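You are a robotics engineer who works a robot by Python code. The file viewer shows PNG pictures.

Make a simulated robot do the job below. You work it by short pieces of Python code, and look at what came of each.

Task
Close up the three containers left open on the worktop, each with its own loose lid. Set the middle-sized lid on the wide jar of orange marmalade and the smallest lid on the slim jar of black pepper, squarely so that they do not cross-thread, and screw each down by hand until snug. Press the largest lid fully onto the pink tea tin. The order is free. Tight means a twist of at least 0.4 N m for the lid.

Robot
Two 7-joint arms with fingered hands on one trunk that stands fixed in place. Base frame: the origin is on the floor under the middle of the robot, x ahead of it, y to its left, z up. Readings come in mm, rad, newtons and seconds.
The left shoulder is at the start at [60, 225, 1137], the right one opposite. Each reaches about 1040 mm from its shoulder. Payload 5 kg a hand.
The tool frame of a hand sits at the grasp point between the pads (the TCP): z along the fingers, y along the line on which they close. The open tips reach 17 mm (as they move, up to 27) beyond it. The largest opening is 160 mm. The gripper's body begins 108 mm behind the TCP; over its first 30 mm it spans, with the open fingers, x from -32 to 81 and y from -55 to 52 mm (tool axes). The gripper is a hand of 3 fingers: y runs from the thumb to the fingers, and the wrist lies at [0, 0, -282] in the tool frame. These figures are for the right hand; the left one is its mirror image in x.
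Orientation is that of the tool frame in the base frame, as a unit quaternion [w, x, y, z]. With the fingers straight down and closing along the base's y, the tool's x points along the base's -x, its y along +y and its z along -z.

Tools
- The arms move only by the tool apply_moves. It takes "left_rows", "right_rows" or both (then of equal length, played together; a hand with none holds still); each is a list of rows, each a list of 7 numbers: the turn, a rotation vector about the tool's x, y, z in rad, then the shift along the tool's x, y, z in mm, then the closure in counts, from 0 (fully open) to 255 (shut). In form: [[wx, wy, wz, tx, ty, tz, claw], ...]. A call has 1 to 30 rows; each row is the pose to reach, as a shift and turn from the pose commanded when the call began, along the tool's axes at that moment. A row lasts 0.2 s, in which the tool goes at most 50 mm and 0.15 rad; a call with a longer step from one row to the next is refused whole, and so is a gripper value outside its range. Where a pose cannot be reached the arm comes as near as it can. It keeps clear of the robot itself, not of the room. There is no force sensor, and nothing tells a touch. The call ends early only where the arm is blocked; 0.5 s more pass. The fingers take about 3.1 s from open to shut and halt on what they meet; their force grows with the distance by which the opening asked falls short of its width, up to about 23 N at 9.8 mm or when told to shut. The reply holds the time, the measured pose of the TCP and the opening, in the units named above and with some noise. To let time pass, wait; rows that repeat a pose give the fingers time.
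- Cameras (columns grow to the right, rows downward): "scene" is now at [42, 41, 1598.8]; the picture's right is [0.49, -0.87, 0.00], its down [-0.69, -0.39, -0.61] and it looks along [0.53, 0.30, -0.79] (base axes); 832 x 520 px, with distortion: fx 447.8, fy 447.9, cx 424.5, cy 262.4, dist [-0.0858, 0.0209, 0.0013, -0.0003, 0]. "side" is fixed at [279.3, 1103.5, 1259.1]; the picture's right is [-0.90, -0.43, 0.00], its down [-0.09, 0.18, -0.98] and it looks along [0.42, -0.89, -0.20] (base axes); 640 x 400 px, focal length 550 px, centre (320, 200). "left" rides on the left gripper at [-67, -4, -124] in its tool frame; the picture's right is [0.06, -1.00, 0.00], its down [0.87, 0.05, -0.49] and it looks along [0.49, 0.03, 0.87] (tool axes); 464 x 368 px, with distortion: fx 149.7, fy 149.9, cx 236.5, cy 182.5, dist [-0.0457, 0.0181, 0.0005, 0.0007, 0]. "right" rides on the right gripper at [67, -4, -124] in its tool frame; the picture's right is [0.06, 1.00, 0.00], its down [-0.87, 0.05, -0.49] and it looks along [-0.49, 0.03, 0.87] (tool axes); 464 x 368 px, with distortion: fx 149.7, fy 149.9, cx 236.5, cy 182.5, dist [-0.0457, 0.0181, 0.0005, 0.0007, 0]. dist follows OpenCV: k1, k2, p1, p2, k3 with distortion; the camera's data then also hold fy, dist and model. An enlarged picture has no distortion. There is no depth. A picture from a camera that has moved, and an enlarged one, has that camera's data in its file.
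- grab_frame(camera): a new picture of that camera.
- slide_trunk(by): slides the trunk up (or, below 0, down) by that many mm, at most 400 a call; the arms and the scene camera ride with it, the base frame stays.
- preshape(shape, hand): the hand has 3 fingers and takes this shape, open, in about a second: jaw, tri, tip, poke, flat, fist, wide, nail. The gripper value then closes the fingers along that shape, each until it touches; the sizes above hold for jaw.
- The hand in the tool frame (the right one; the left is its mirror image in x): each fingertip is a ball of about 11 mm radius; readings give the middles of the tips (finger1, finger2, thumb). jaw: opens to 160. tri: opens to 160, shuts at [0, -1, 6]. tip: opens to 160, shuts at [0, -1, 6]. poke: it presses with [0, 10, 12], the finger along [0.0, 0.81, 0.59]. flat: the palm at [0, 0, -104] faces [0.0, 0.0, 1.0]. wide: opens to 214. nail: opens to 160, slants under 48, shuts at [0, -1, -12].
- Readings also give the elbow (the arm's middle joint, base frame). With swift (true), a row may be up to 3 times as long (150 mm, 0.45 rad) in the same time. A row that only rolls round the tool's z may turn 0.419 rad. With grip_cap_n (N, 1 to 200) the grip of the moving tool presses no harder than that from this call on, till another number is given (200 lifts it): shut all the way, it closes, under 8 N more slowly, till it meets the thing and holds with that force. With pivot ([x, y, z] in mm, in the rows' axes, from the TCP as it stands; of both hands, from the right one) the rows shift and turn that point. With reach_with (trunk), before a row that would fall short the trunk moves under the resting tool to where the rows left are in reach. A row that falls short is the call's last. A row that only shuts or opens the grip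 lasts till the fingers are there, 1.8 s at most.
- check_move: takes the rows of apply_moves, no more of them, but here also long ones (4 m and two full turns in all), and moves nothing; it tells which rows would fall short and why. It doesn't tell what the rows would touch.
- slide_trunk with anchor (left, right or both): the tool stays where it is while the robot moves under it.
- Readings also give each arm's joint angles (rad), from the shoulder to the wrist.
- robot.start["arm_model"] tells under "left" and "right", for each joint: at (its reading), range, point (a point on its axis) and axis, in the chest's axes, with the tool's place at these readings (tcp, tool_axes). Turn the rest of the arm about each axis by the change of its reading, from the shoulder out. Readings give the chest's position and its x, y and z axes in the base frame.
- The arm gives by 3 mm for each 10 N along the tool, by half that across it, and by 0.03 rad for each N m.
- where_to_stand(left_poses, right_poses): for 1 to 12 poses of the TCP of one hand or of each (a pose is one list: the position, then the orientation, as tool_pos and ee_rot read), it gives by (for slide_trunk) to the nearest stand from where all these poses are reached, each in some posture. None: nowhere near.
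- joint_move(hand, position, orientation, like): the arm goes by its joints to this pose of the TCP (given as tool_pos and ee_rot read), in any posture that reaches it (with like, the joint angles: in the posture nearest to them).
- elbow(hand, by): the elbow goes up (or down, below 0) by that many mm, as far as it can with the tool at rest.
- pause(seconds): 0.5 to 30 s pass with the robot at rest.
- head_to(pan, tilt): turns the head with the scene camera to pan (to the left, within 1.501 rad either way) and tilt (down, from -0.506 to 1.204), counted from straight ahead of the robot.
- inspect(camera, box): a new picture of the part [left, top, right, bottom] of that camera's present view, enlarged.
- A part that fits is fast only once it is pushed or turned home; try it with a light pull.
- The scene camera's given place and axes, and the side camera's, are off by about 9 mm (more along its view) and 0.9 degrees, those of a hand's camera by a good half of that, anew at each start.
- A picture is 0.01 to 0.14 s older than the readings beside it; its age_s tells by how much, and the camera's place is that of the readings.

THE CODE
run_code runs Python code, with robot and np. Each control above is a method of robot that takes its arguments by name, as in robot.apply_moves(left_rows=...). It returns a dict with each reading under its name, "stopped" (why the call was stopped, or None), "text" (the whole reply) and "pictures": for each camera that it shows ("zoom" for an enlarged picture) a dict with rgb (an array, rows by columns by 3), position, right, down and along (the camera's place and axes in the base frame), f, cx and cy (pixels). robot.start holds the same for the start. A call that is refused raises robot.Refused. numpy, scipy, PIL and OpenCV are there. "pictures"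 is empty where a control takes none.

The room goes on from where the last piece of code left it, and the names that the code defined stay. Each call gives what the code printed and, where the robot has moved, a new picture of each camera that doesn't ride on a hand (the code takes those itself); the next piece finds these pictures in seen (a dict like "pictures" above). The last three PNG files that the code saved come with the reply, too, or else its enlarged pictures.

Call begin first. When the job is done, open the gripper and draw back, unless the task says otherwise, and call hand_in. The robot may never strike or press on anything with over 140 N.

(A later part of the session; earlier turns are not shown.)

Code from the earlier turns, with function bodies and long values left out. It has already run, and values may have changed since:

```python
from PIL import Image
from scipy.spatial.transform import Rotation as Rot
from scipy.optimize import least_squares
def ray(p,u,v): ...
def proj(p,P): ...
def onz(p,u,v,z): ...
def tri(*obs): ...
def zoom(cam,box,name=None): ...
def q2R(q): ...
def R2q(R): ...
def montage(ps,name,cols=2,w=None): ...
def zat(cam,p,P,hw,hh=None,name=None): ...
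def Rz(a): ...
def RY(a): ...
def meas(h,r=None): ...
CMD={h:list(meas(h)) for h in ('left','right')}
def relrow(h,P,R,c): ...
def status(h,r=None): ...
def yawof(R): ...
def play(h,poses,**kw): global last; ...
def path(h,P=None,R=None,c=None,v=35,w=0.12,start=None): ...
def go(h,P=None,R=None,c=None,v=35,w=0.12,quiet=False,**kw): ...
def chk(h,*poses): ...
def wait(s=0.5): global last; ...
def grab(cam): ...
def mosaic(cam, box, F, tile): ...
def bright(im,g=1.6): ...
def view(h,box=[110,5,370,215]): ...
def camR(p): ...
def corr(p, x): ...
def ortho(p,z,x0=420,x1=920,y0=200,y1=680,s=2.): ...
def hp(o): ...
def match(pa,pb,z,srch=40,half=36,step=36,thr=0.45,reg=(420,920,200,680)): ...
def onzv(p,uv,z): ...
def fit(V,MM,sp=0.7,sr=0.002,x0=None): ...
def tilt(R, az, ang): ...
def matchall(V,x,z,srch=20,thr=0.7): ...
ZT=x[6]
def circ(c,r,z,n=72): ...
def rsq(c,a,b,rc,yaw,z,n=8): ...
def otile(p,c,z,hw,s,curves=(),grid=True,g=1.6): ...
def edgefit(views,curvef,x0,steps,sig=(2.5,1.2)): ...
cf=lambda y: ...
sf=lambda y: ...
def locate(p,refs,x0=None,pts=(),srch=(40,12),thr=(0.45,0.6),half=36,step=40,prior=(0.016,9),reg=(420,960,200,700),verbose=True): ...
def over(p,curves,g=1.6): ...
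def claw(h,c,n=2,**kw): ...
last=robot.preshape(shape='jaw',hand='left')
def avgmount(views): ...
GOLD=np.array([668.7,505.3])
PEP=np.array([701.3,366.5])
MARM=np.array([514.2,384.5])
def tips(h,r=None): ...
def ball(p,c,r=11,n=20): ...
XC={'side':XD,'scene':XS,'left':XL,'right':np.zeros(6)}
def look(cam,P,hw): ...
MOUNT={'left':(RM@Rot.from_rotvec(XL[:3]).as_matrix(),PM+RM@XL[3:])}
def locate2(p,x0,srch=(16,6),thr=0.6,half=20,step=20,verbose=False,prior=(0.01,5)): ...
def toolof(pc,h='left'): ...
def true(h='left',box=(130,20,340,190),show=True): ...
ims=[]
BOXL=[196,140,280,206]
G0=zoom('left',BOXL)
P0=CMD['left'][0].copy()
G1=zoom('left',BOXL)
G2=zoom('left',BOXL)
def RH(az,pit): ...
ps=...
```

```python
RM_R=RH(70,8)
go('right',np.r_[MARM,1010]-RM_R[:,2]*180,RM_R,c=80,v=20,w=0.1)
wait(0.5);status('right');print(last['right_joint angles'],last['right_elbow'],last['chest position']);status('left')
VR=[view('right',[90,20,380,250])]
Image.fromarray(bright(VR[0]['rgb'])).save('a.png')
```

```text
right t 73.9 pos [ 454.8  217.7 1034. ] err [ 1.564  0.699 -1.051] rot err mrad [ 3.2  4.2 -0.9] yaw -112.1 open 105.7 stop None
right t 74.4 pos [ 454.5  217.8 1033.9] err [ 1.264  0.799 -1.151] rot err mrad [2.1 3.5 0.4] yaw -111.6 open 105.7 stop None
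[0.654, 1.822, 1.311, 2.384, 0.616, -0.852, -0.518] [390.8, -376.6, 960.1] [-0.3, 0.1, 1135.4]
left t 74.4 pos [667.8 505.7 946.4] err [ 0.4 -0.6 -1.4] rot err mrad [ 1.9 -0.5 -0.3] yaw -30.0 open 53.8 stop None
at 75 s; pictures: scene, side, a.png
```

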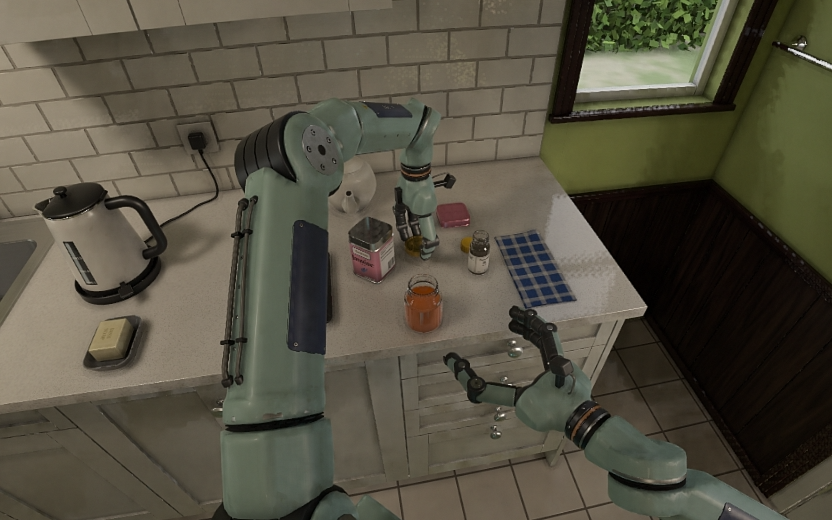

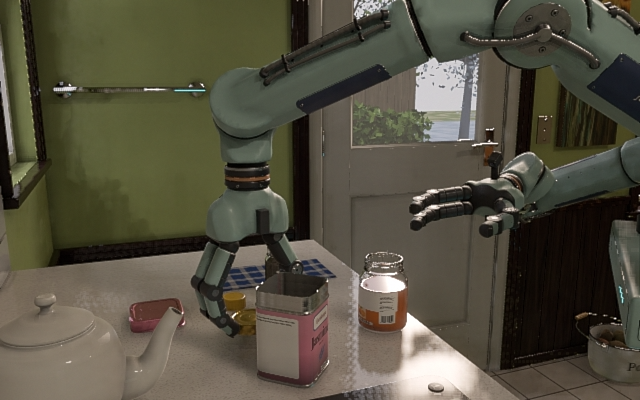

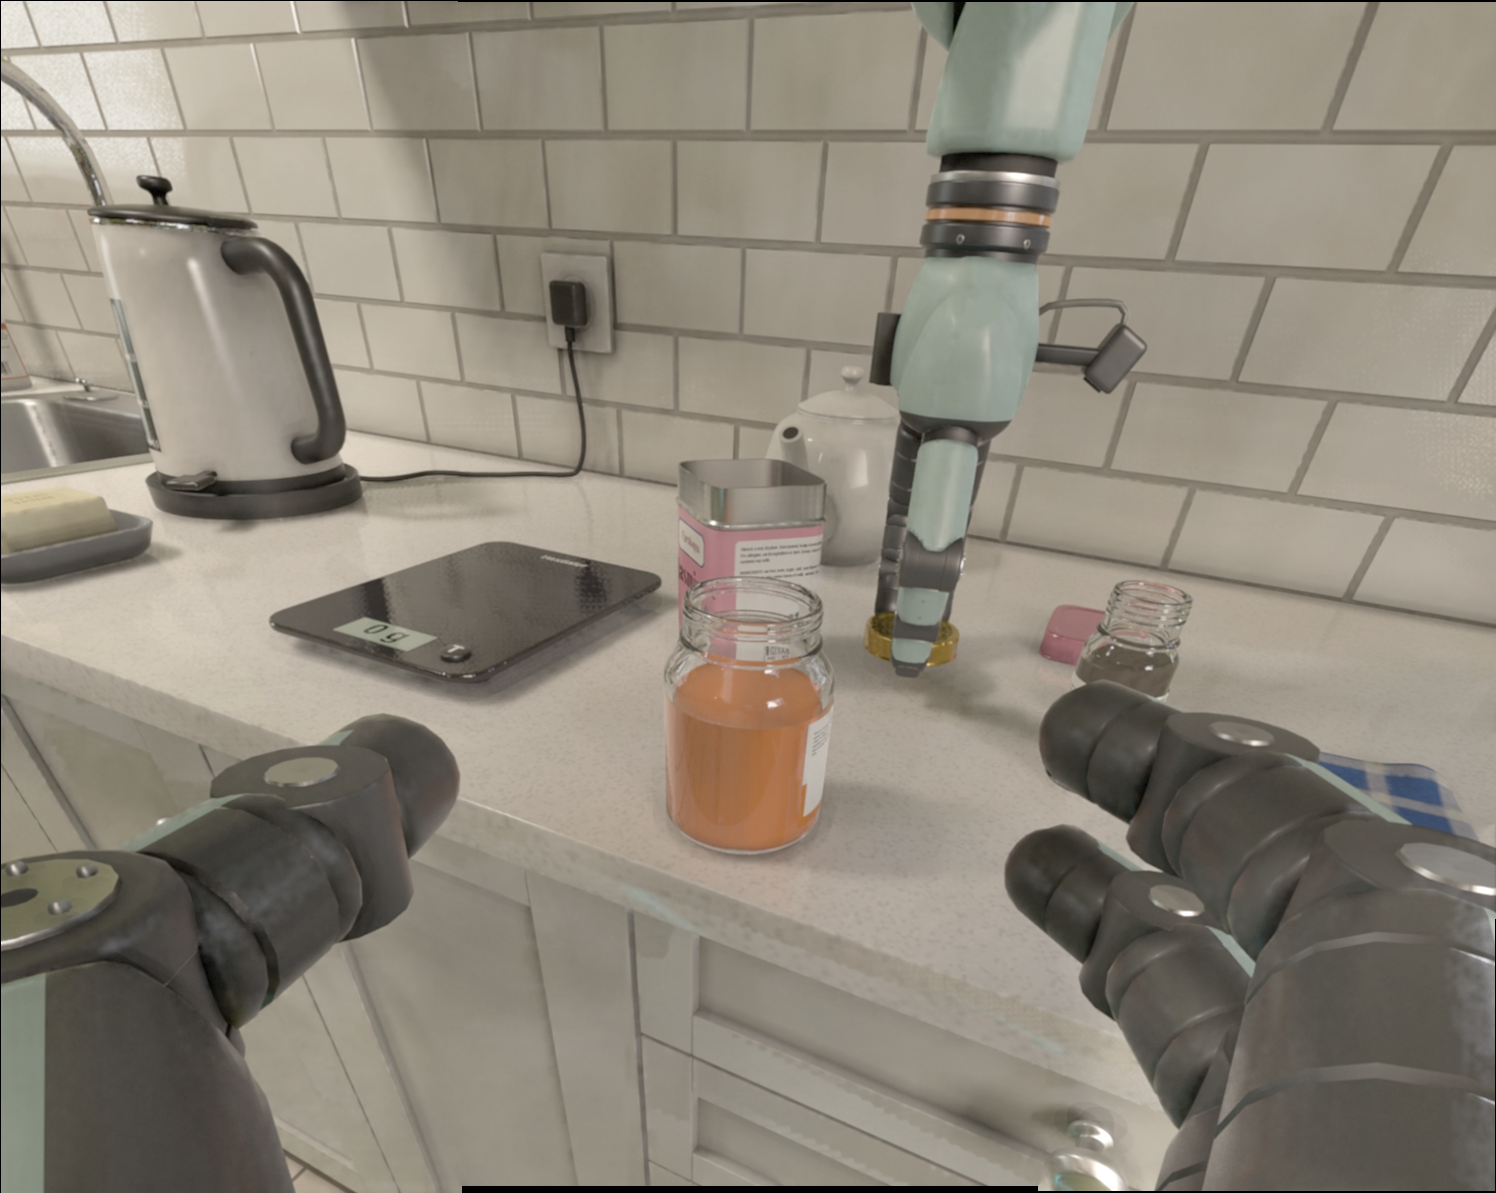

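```python
pts=[((573.2,558.3,1021.7),(752,475)),((701.3,366.5,1008),(1152,592)),((514.2,384.5,1011.5),(754,599))]
s0=least_squares(lambda y:np.r_[np.ravel([(proj(corr(VR[0],y),P_)[0]-uv_)/1.5 for P_,uv_ in pts]),y[:3]/.009,y[3:]/5],np.zeros(6),x_scale=[.003]*3+[1]*3);print(s0.x,s0.fun)
XR=locate2(VR[0],s0.x,srch=(24,8),thr=.5,verbose=True);print(XR);XC['right']=XR
go('right',np.r_[MARM,955]-RM_R[:,2]*85,RM_R,v=15)
VR.append(view('right',[120,70,350,250]))
XR2=locate2(VR[1],XR,srch=(16,8),thr=.5,verbose=True);print(XR2)
RMr,PMr=avgmount(VR);print(RMr,PMr)
pc=corr(VR[1],XR2)
Image.fromarray(over(pc,[circ(MARM,26.5,1011.5,36),circ(MARM,35,ZT+6,36)]+[ball(pc,c) for c in tips('right')])).save('a.png')
ims=[]
for cam in ('side','scene'):
    p=look(cam,CMD['right'][0],110);ims.append(over(p,[ball(p,c) for c in tips('right')]))
montage(ims,'b.png');print(last['right_elbow'])
```

```text
[ 0.01  -0.002  0.006  1.867  4.943 -1.091] [-0.054 -0.886 -0.073  0.292  0.146  0.467  1.108 -0.246  0.695  0.373  0.989 -0.218]
n 675 res 0.06 [ 2.474  5.262 -1.986] [-0.313 -0.218  5.102]
[0.012 0.003 0.004 1.554 4.725 4.01 ]
right t 77.0 pos [484.9 306.4 966.8] err [-0.511  0.997 -0.03 ] rot err mrad [0.9 2.9 3.2] yaw -111.1 open 105.7 stop None
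n 329 res 0.05 [-3.489 -1.919  0.901] [0.447 0.222 0.843]
[0.009 0.001 0.005 2.001 4.947 4.853]
[[ 0.061 -0.868 -0.492]
 [ 0.998  0.052  0.033]
 [-0.003 -0.493  0.87 ]] [  67.311   -4.866 -126.563]
[420.2, -308.7, 970.5]
at 78 s; pictures: scene, side, a.png, b.png
```

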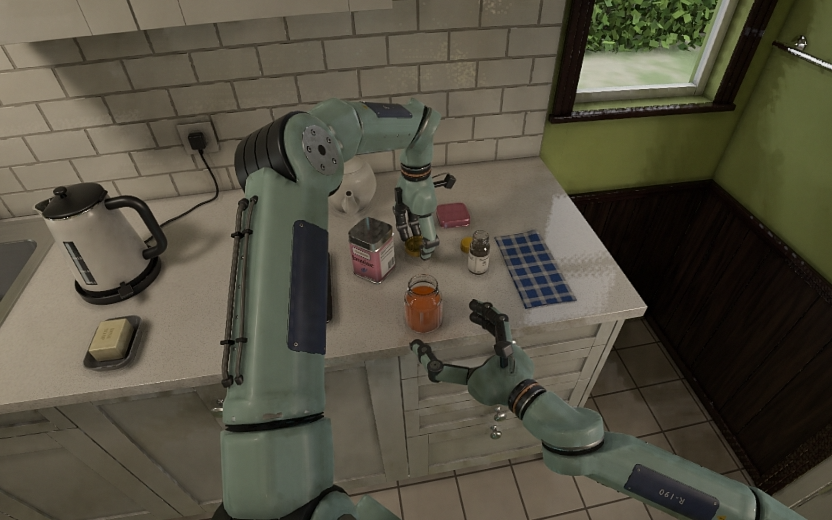

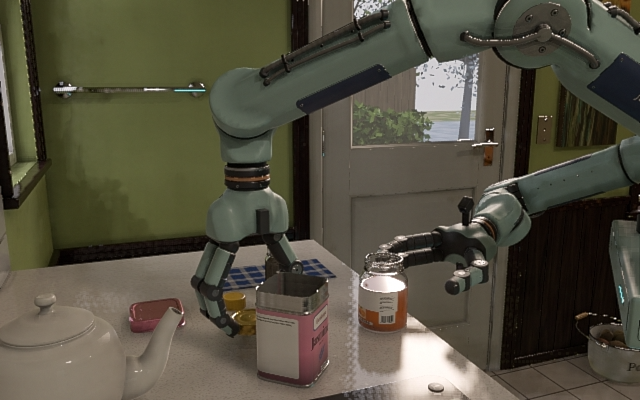

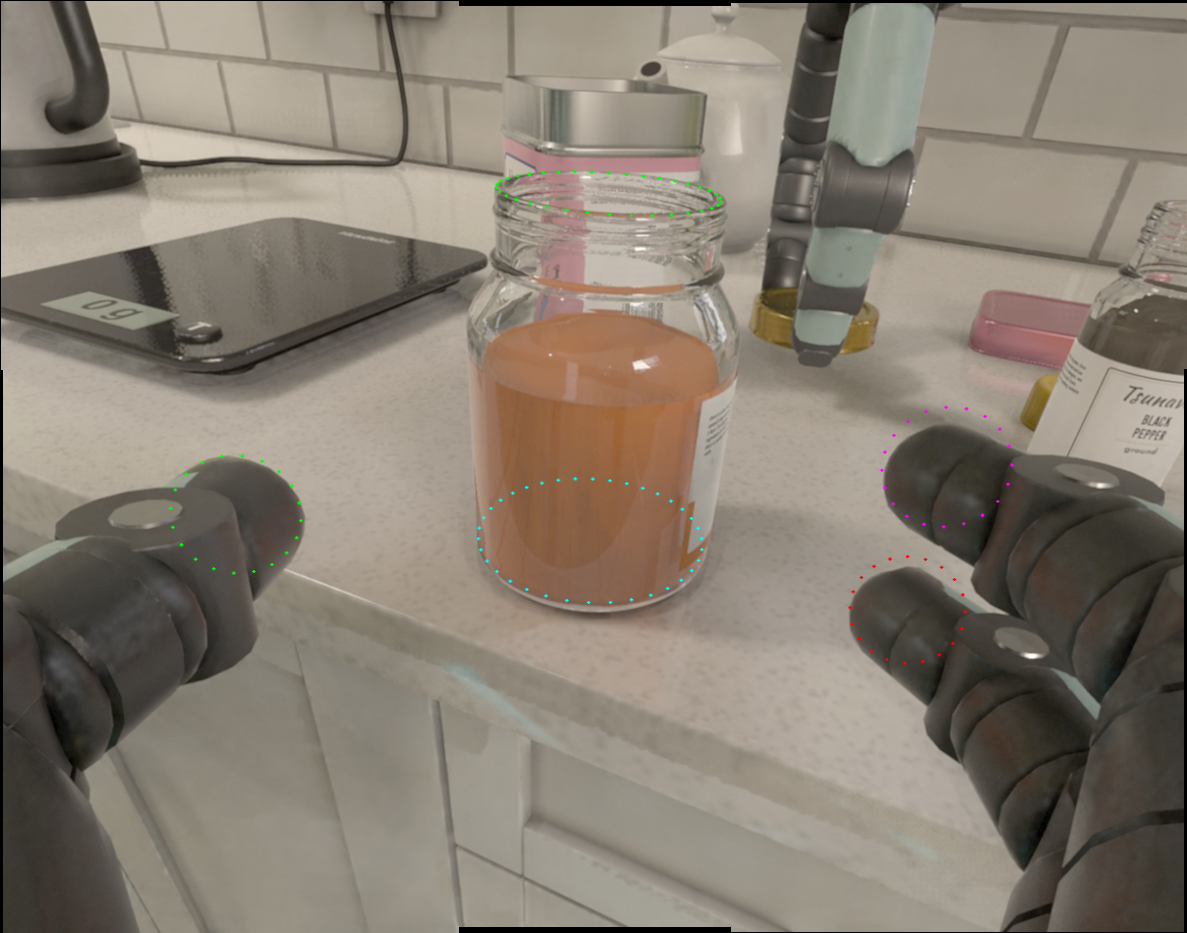

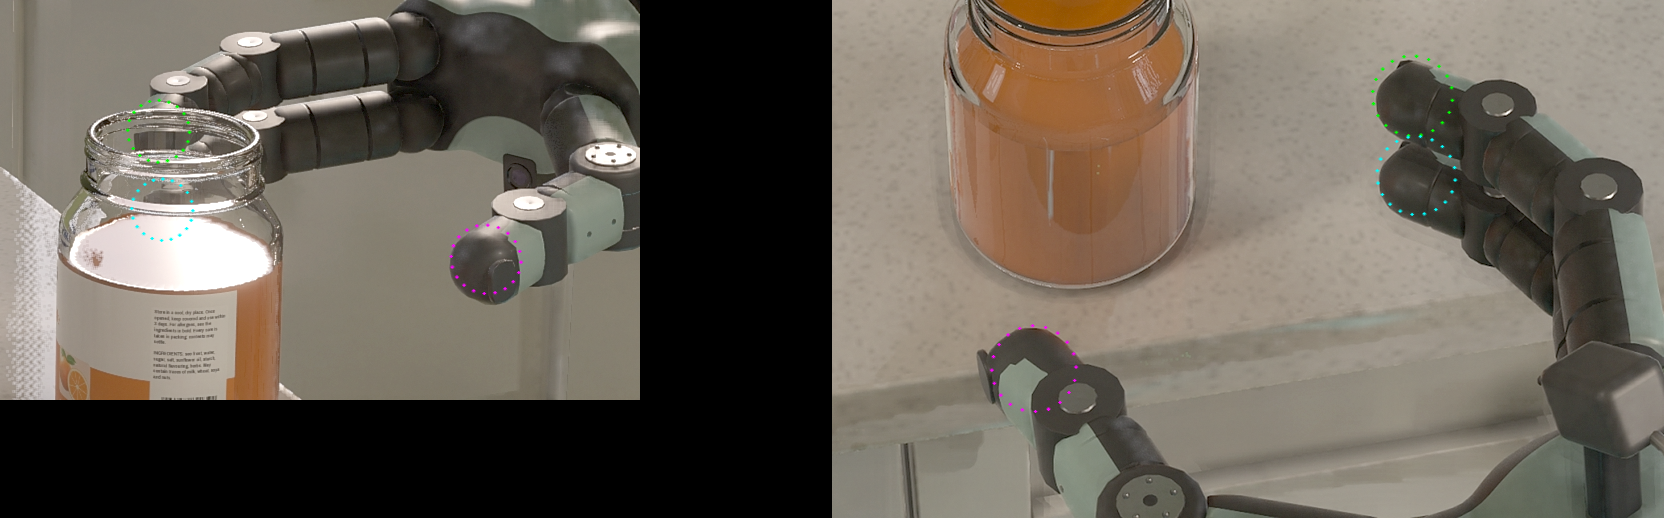

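```python
XC['right']=XR2
MOUNT['right']=(RMr@Rot.from_rotvec(XR2[:3]).as_matrix(),PMr+RMr@XR2[3:])
go('right',np.r_[MARM,951]-RM_R[:,2]*3.5,RM_R,v=10)
claw('right',125);wait(.5);status('right');print(last['right_fingertips'])
P,R,pc=true('right',box=(110,80,360,270))
print('jar in tool',R.T@(np.r_[MARM,P[2]]-P))
ims=[over(pc,[circ(MARM,26.5,1011.5,36),circ(MARM,35,ZT+6,36)]+[ball(pc,c) for c in tips('right')])]
for cam in ('side','scene'):
    p=look(cam,[*MARM,960],110);ims.append(over(p,[ball(p,c) for c in tips('right')]))
montage(ims,'b.png');print(last['right_elbow'])
```

```text
right t 79.7 pos [513.6 383.1 950.5] err [ 0.585  1.857 -0.987] rot err mrad [2.2 3.8 4.3] yaw -111.5 open 105.7 stop None
right t 81.9 pos [513.5 382.7 950.5] err [ 0.485  1.457 -0.987] rot err mrad [2.2 3.8 4.3] yaw -111.5 open 80.8 stop None
[[14.3, 51.4, 5.6], [-15.5, 51.3, 5.9], [0.5, -52.8, 4.7]]
true [515.219 381.875 950.797] -cmd [ 2.204  0.632 -0.69 ] rot mrad [1.1 2.4 3.3] | camreading-cmd [ 2.794  1.395 -2.231]
jar in tool [ 0.29  -1.848  2.104]
[438.3, -234.8, 993.8]
at 82 s; pictures: scene, side, b.png
```

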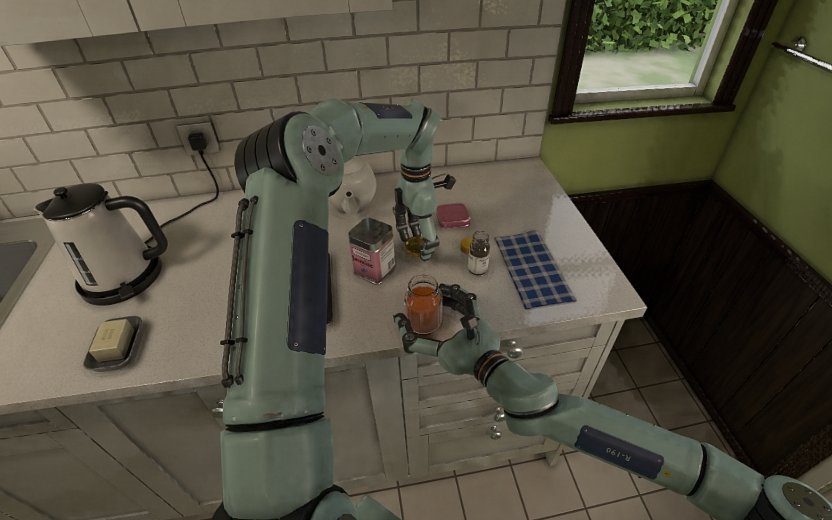

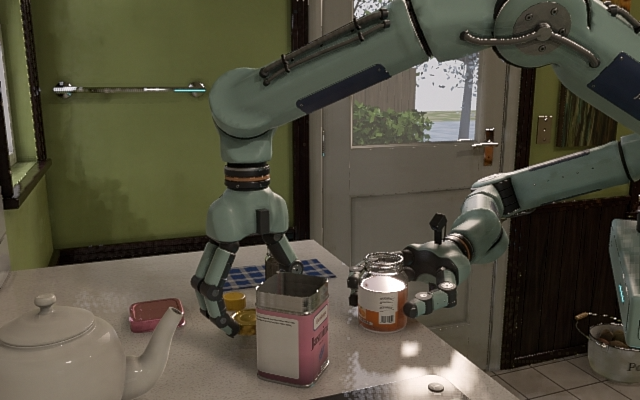

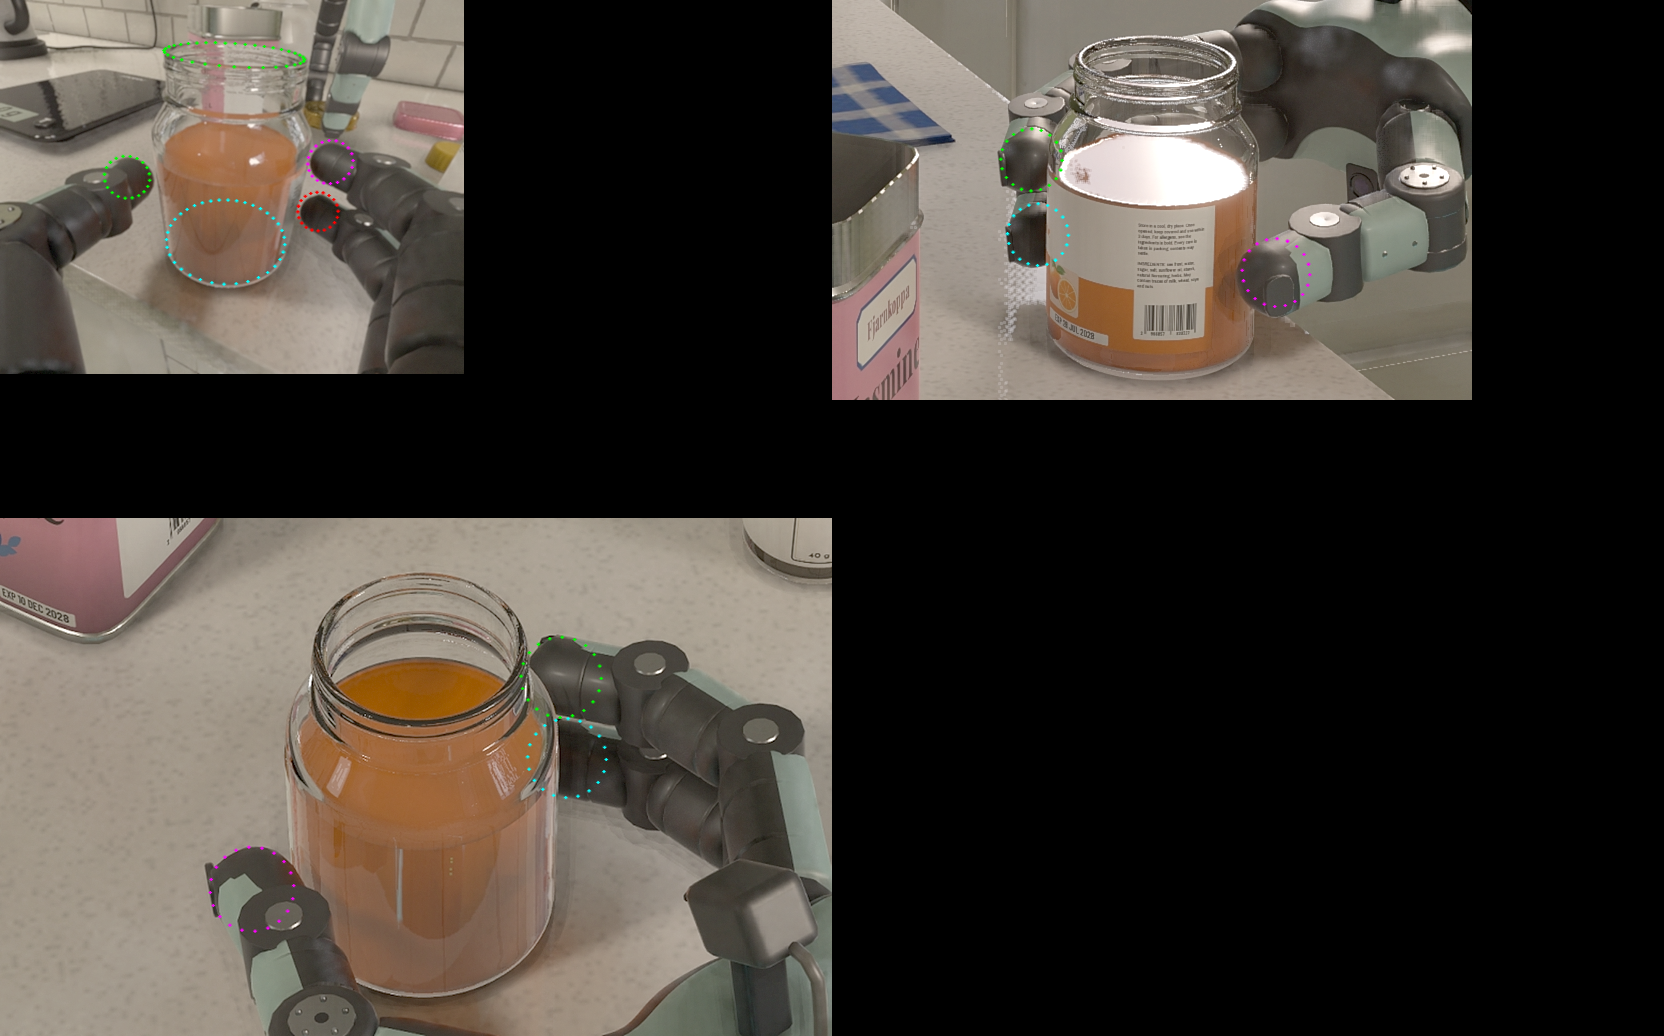

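```python
go('right',CMD['right'][0]+RM_R@[0,-0.7,-2.2])
claw('right',255,n=4,grip_cap_n=6);wait(.5);status('right');print(last['right_fingertips'])
claw('right',255,n=4,grip_cap_n=200);wait(1);status('right');print(last['right_fingertips']);status('left');print(last['left_fingertips'])
P,R,pc=true('right',box=(110,80,360,270))
pr=corr(zoom('right',(190,85,290,160)),locate2(zoom('right',(110,80,360,270)),XC['right']))
pd=look('side',[*MARM,985],70)
SC2=mosaic('scene',[320,180,560,360],2200,(144,90));XC['scene']=locate2(SC2,XC['scene'],verbose=True)
psn=look('scene',[*MARM,985],70)
ims=[over(p,[circ(MARM,26.5,1011.5,36),circ(MARM,35,ZT+6,36)]) for p in (pr,pd,psn,pc)]
montage(ims,'b.png')
```

```text
right t 82.6 pos [512.2 381.4 950.7] err [ 0.588  1.965 -1.093] rot err mrad [2.2 3.8 4.3] yaw -111.5 open 80.9 stop None
right t 84.9 pos [512.1 381.3 950.5] err [ 0.488  1.865 -1.293] rot err mrad [2.2 3.8 4.3] yaw -111.5 open 66.8 stop None
[[15.2, 43.5, 5.8], [-15.0, 44.1, 5.3], [0.7, -44.9, 4.9]]
right t 86.8 pos [511.9 381.3 950.5] err [ 0.288  1.865 -1.293] rot err mrad [2.2 3.8 4.3] yaw -111.5 open 64.4 stop None
[[15.4, 42.8, 5.7], [-15.7, 44.0, 6.4], [-0.1, -43.8, 4.5]]
left t 86.8 pos [667.9 505.7 946.3] err [ 0.5 -0.6 -1.5] rot err mrad [ 1.9 -0.5 -0.3] yaw -30.0 open 53.8 stop None
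[[-15.5, 37.3, 6.4], [14.9, 37.0, 6.1], [0.4, -39.2, 5.2]]
true [512.895 380.397 951.627] -cmd [ 1.283  0.962 -0.166] rot mrad [-0.6  1.   2.4] | camreading-cmd [ 1.784  1.8   -1.879]
n 656 res 0.03 [-0.039  0.067 -0.059] [-0.085 -0.07  -0.023]
at 87 s; pictures: scene, side, b.png
```

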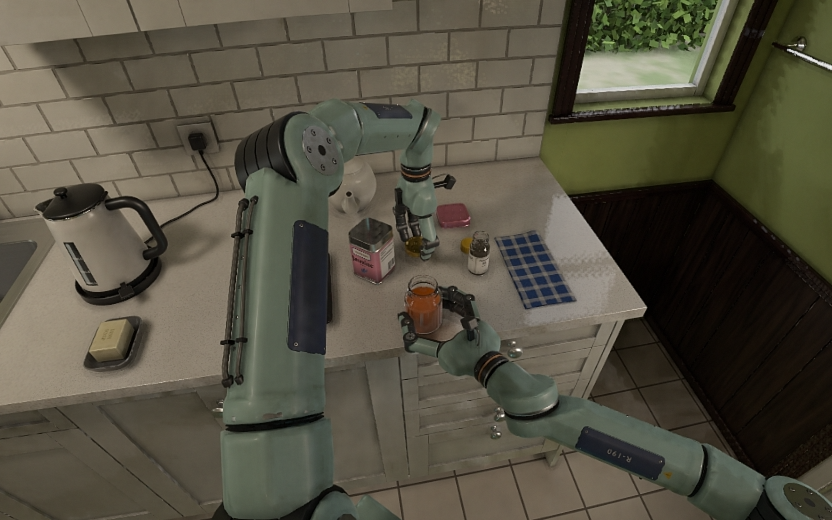

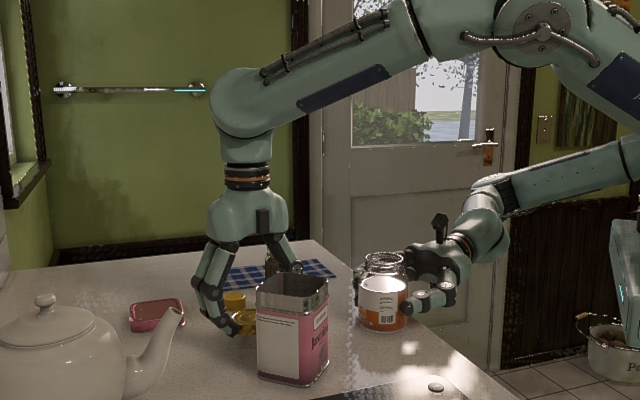

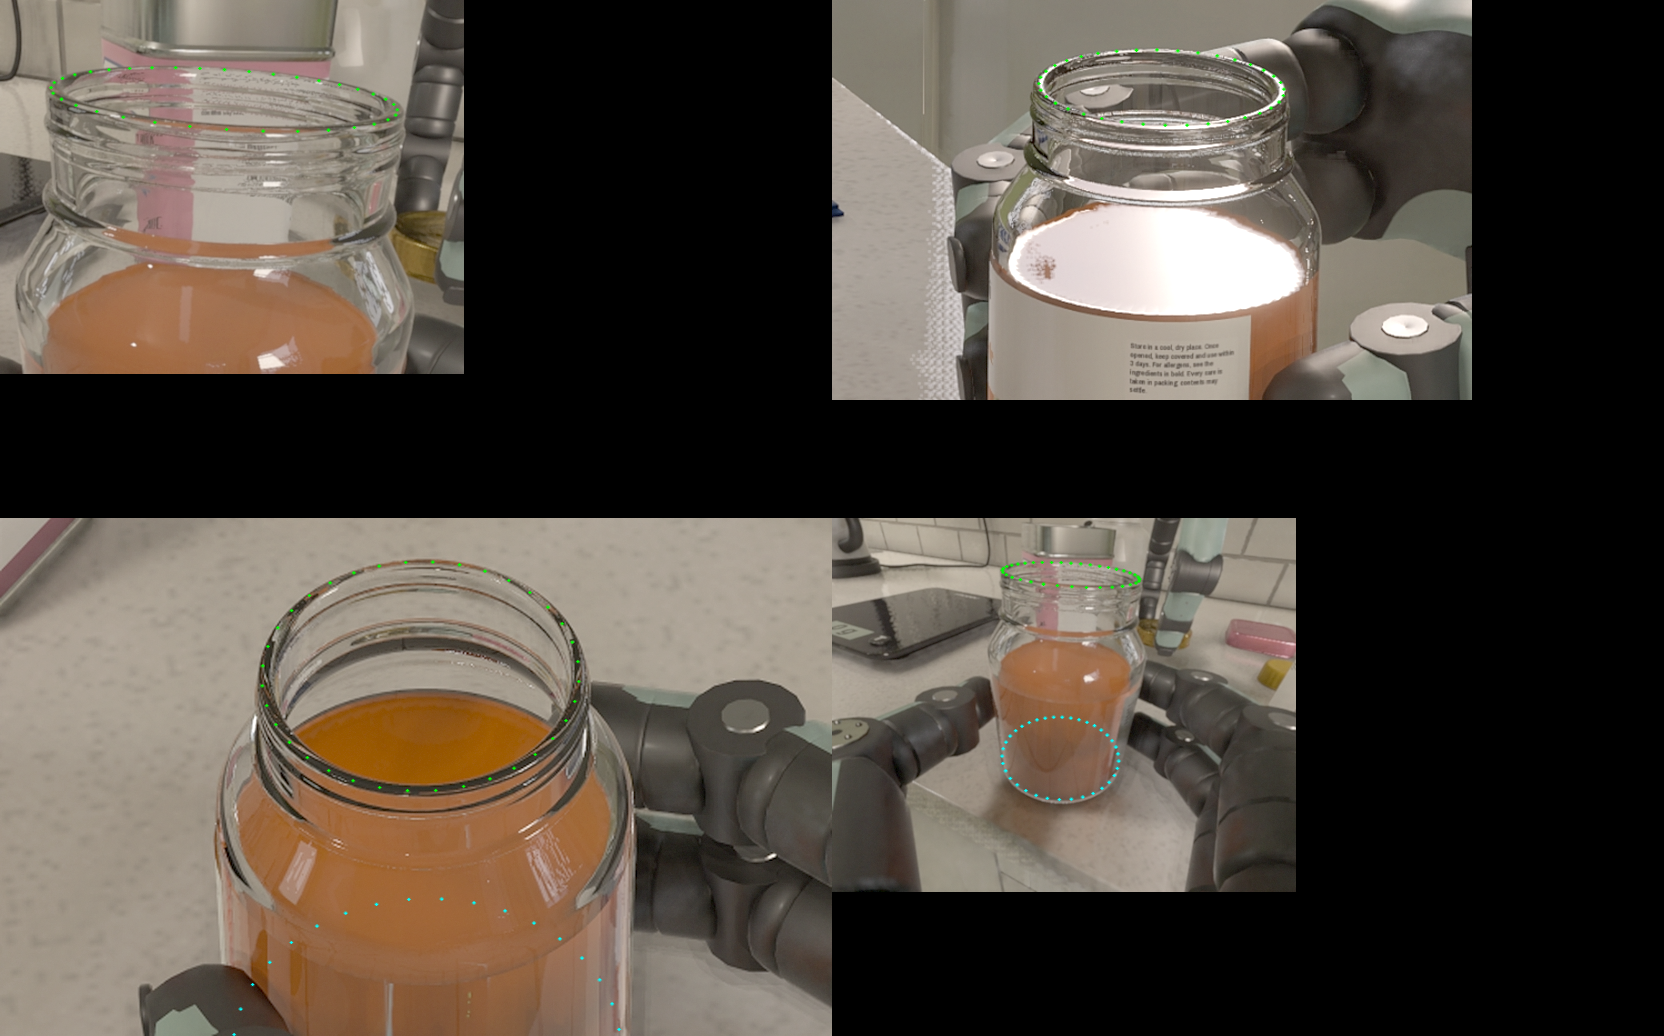

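```python
P0=CMD['left'][0].copy()
go('left',[P0[0],P0[1],1060],v=15)
go('left',[*MARM,1065],RY(90),v=15,w=0.12);print(last['left_joint angles'])
go('left',[*MARM,1037],v=6);wait(.5)
P,R,pc=true()
XRn=locate2(zoom('right',(110,80,360,270)),XC['right'])
def trio(c,z,hw=60,curves=(),name='b.png',rbox=(180,65,300,155)):
    pr=corr(zoom('right',rbox),XRn);pd=look('side',[*c,z],hw);psn=look('scene',[*c,z],hw)
    pl=corr(zoom('left',(186,130,290,212)),XC['left'])
    montage([over(p,curves) for p in (pr,pd,psn)]+[bright(pl['rgb'])],name);return pr,pd,psn,pl
Lc=P+R@[0,0.9,6.1]
print(Lc)
T=trio(MARM,1015,curves=[circ(MARM,26.5,1011.5,36),circ(Lc,29.7,Lc[2]-1,36),circ(Lc,29.7,Lc[2]-13.4,36)])
```

```text
left t 88.8 pos [ 668.2  504.4 1059.4] err [ 0.8 -1.9 -0.6] rot err mrad [ 1.   3.9 -0.3] yaw -30.0 open 53.8 stop None
left t 92.8 pos [ 514.7  384.7 1065.8] err [0.5 0.2 0.8] rot err mrad [-2.8 -2.8 -2.8] yaw 89.8 open 53.8 stop None
[0.138, 0.229, -0.04, 1.827, -0.73, 1.236, 2.808]
left t 94.1 pos [ 514.6  384.9 1036.2] err [ 0.4  0.4 -0.8] rot err mrad [-2.8 -2.8  2.8] yaw 90.2 open 53.8 stop None
true [ 514.591  384.396 1036.346] -cmd [ 0.391 -0.104 -0.654] rot mrad [-0.4 -1.3  1.9] | camreading-cmd [ 1.034 -0.944 -0.25 ]
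[ 513.698  384.392 1030.245]
at 95 s; pictures: scene, side, b.png
```

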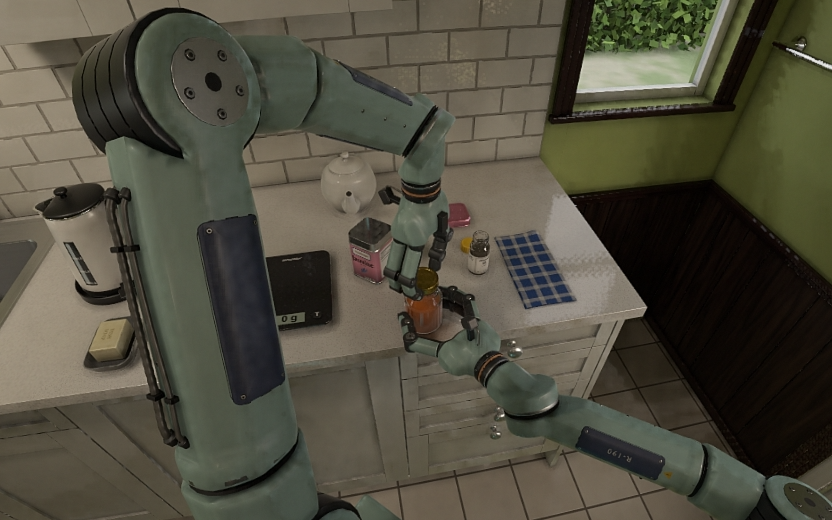

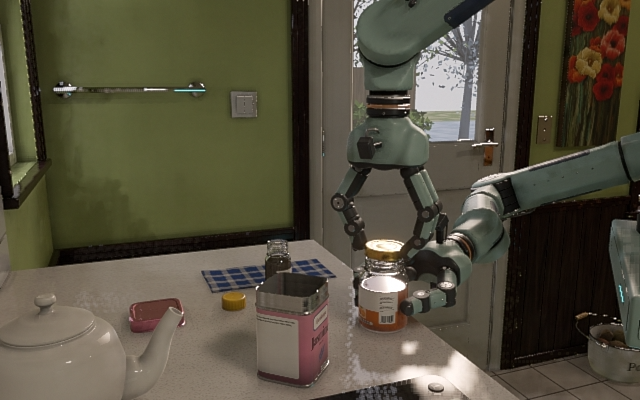

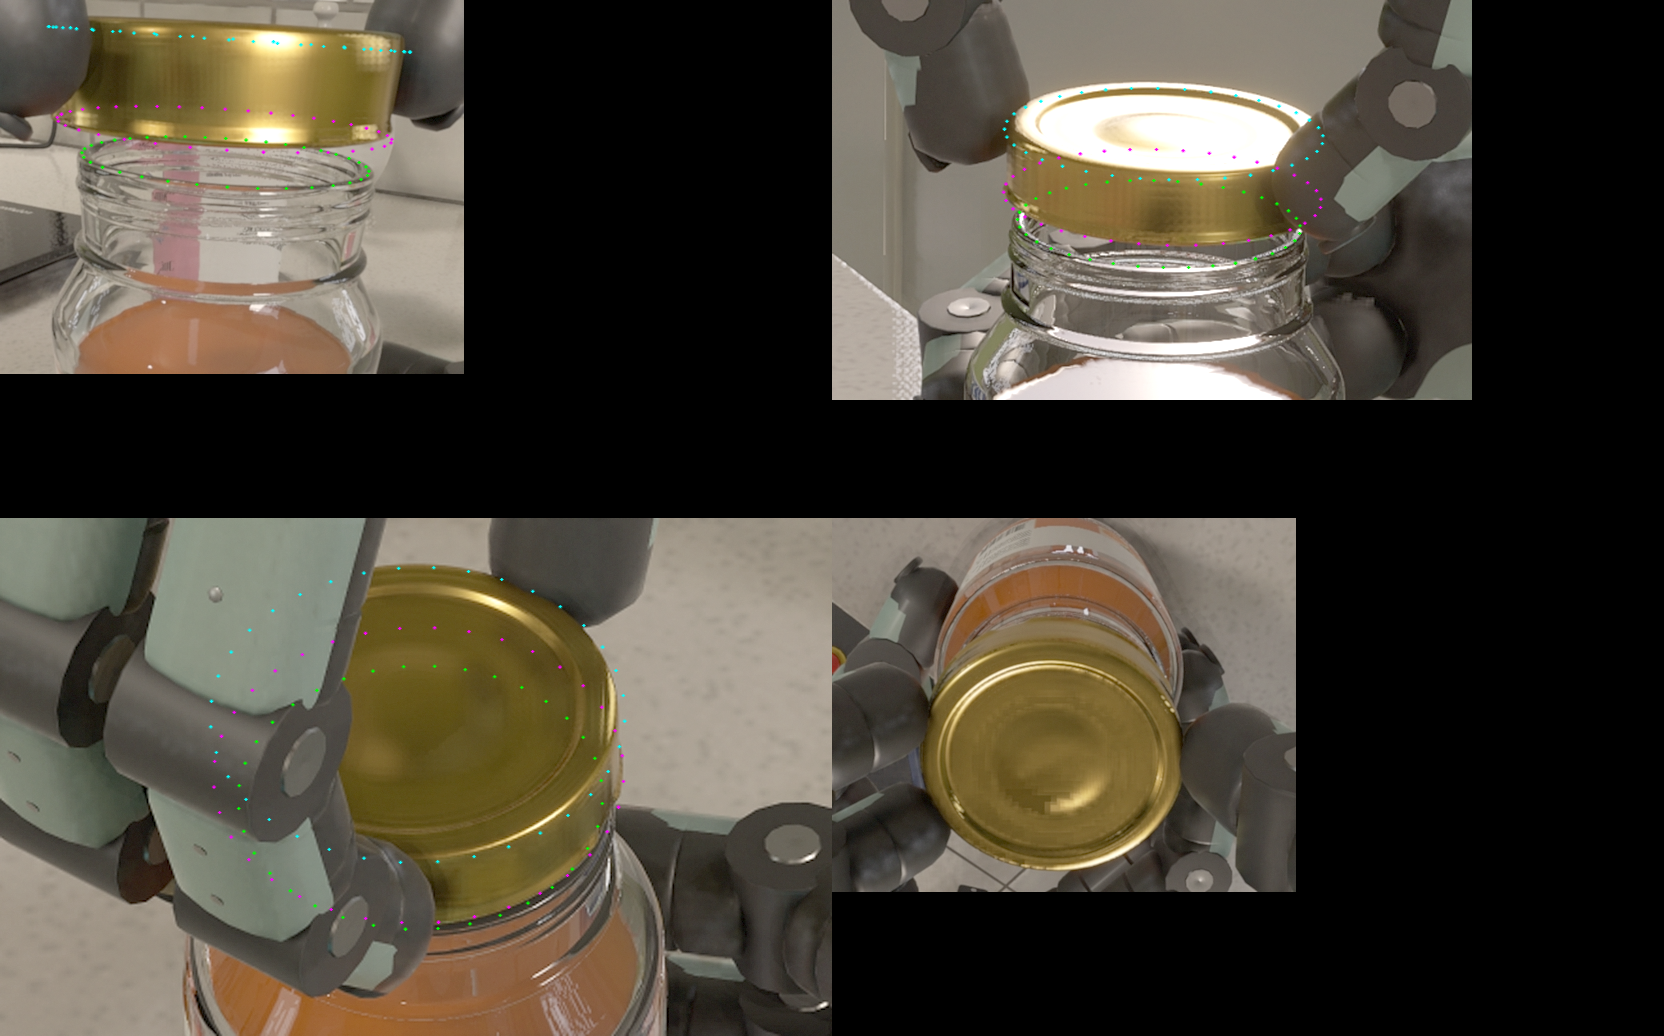

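```python
CL=MARM+[0.6,-0.2]
strip=[]
def rshot(box=(180,80,300,150)):
    p=corr(zoom('right',box),XRn);return p
for zz_ in (1032,1029,1027,1025,1023):
    go('left',[*CL,zz_],v=1.5);P,R,pc=true();p=rshot();strip.append(over(p,[circ(MARM,29.2,1011.5,36)]))
montage(strip,'b.png',cols=3)
```

```text
left t 95.7 pos [ 515.1  383.6 1032.8] err [ 0.3 -0.7  0.8] rot err mrad [-1.4 -1.4  2.8] yaw 90.2 open 53.8 stop None
true [ 515.693  383.997 1031.856] -cmd [ 0.893 -0.303 -0.144] rot mrad [-0.6 -1.   1.8] | camreading-cmd [ 0.61  -1.418  0.389]
left t 96.4 pos [ 513.8  383.9 1026.7] err [-1.  -0.4 -2.3] rot err mrad [-1.4 -1.4  2.8] yaw 90.2 open 53.8 stop None
true [ 515.161  383.712 1028.043] -cmd [ 0.361 -0.588 -0.957] rot mrad [-0.5 -1.4  1.2] | camreading-cmd [ 1.086 -0.21  -0.069]
left t 97.1 pos [ 515.7  383.7 1026.5] err [ 0.9 -0.6 -0.5] rot err mrad [-1.4 -1.4  2.8] yaw 90.2 open 53.8 stop None
true [ 516.361  384.576 1027.559] -cmd [1.561 0.276 0.559] rot mrad [-0.8 -1.3  1.9] | camreading-cmd [2.332 0.534 1.466]
left t 97.9 pos [ 515.4  384.4 1024.7] err [ 0.6  0.1 -0.3] rot err mrad [-1.4 -1.4  2.8] yaw 90.2 open 53.8 stop None
true [ 515.807  384.264 1024.625] -cmd [ 1.007 -0.036 -0.375] rot mrad [-0.4 -1.   1.5] | camreading-cmd [-0.106 -0.224  0.498]
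left t 98.5 pos [ 516.3  384.5 1023.5] err [1.5 0.2 0.5] rot err mrad [-1.4  1.4  2.8] yaw 90.2 open 53.8 stop None
true [ 515.93   384.068 1023.134] -cmd [ 1.13  -0.232  0.134] rot mrad [-0.9 -0.2  1.7] | camreading-cmd [ 0.484 -0.021 -0.511]
at 98 s; pictures: scene, side, b.png
```

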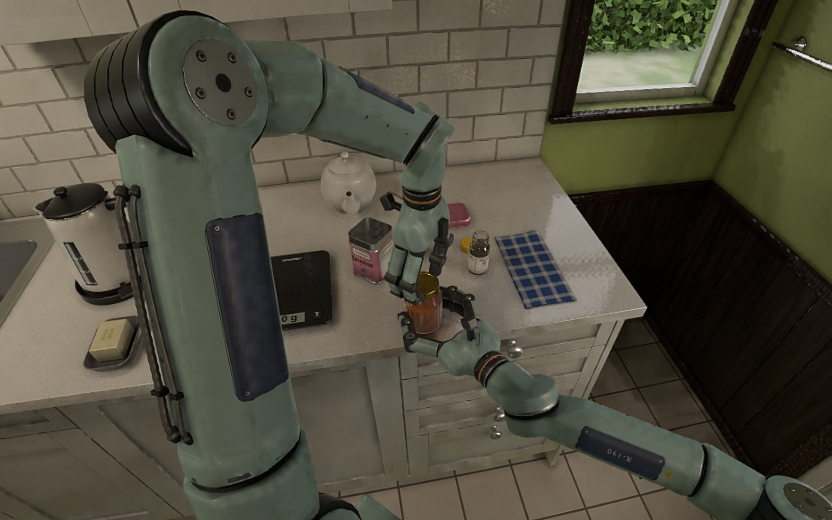

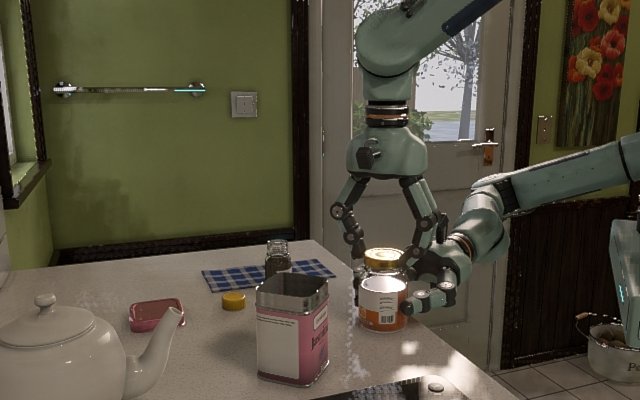

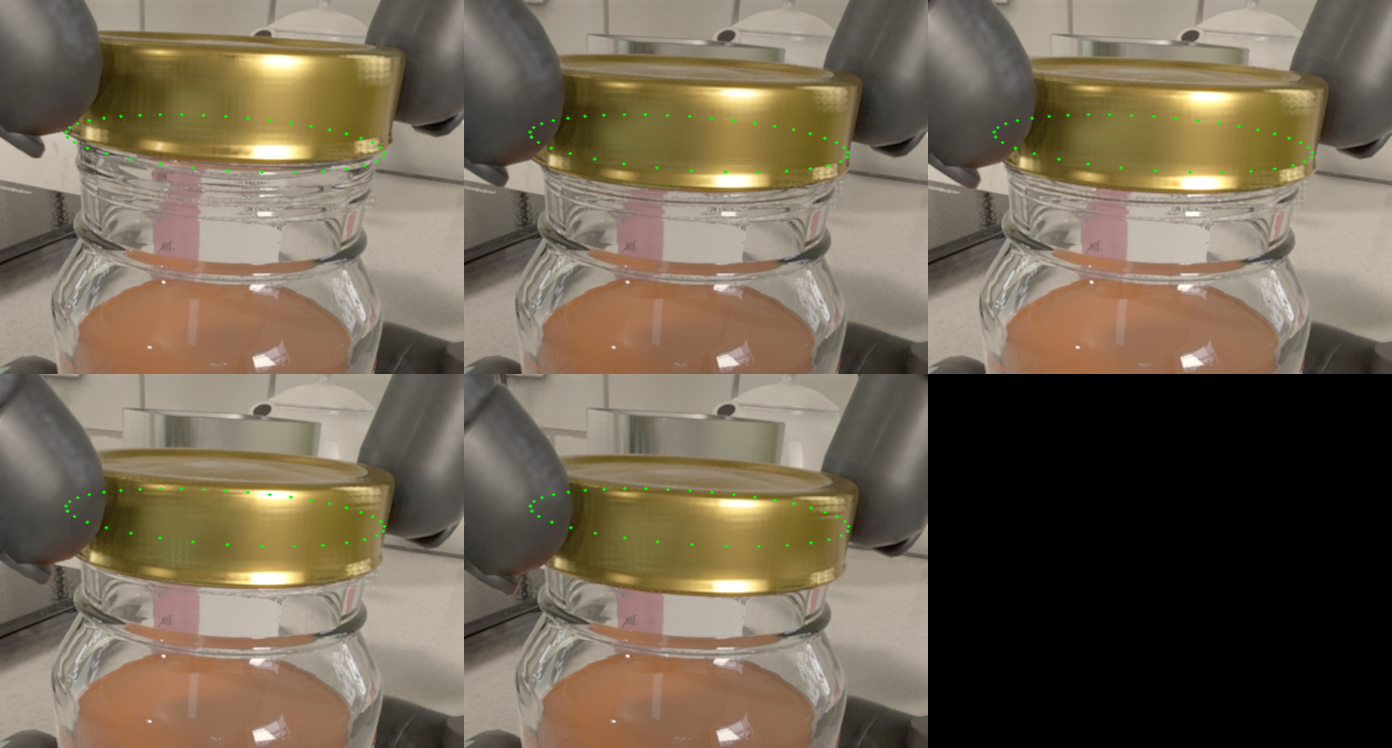

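```python
CL=MARM+[0.0,0.0]
strip=[]
for zz_ in (1022,1021,1020):
    go('left',[*CL,zz_],v=1.5);wait(.5);P,R,pc=true();p=rshot();strip.append(over(p,[circ(MARM,29.2,1011.5,36)]));print(last['left_fingertips'])
strip.append(bright(zoom('left',BOXL)['rgb']));strip.append(bright(G2['rgb']))
montage(strip,'b.png',cols=3)
```

```text
left t 98.7 pos [ 516.3  384.5 1023.6] err [2.1 0.  1.6] rot err mrad [-1.4  1.4  2.8] yaw 90.2 open 53.8 stop None
true [ 515.863  383.985 1023.061] -cmd [ 1.663 -0.515  1.061] rot mrad [-0.1  0.   1.6] | camreading-cmd [ 1.035 -0.209  0.483]
[[-15.5, 37.3, 6.4], [14.9, 37.0, 6.1], [0.4, -39.2, 5.2]]
left t 99.8 pos [ 514.6  383.5 1021.9] err [ 0.4 -1.   0.9] rot err mrad [-1.4 -1.4  2.8] yaw 90.2 open 53.8 stop None
true [ 515.167  384.238 1022.841] -cmd [ 0.967 -0.262  1.841] rot mrad [-0.4 -0.7  1.6] | camreading-cmd [ 0.859 -0.292  1.966]
[[-15.5, 37.3, 6.4], [14.7, 36.1, 6.3], [0.4, -39.2, 5.2]]
left t 100.7 pos [ 514.6  383.8 1021.5] err [ 0.4 -0.7  1.5] rot err mrad [-1.4 -1.4  2.8] yaw 90.2 open 53.8 stop None
true [ 515.065  384.454 1022.469] -cmd [ 0.865 -0.046  2.469] rot mrad [-0.4 -1.5  1.2] | camreading-cmd [ 0.817 -0.035  2.587]
[[-15.5, 37.3, 6.4], [14.7, 36.1, 6.3], [0.4, -39.2, 5.2]]
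at 101 s; pictures: scene, side, b.png
```

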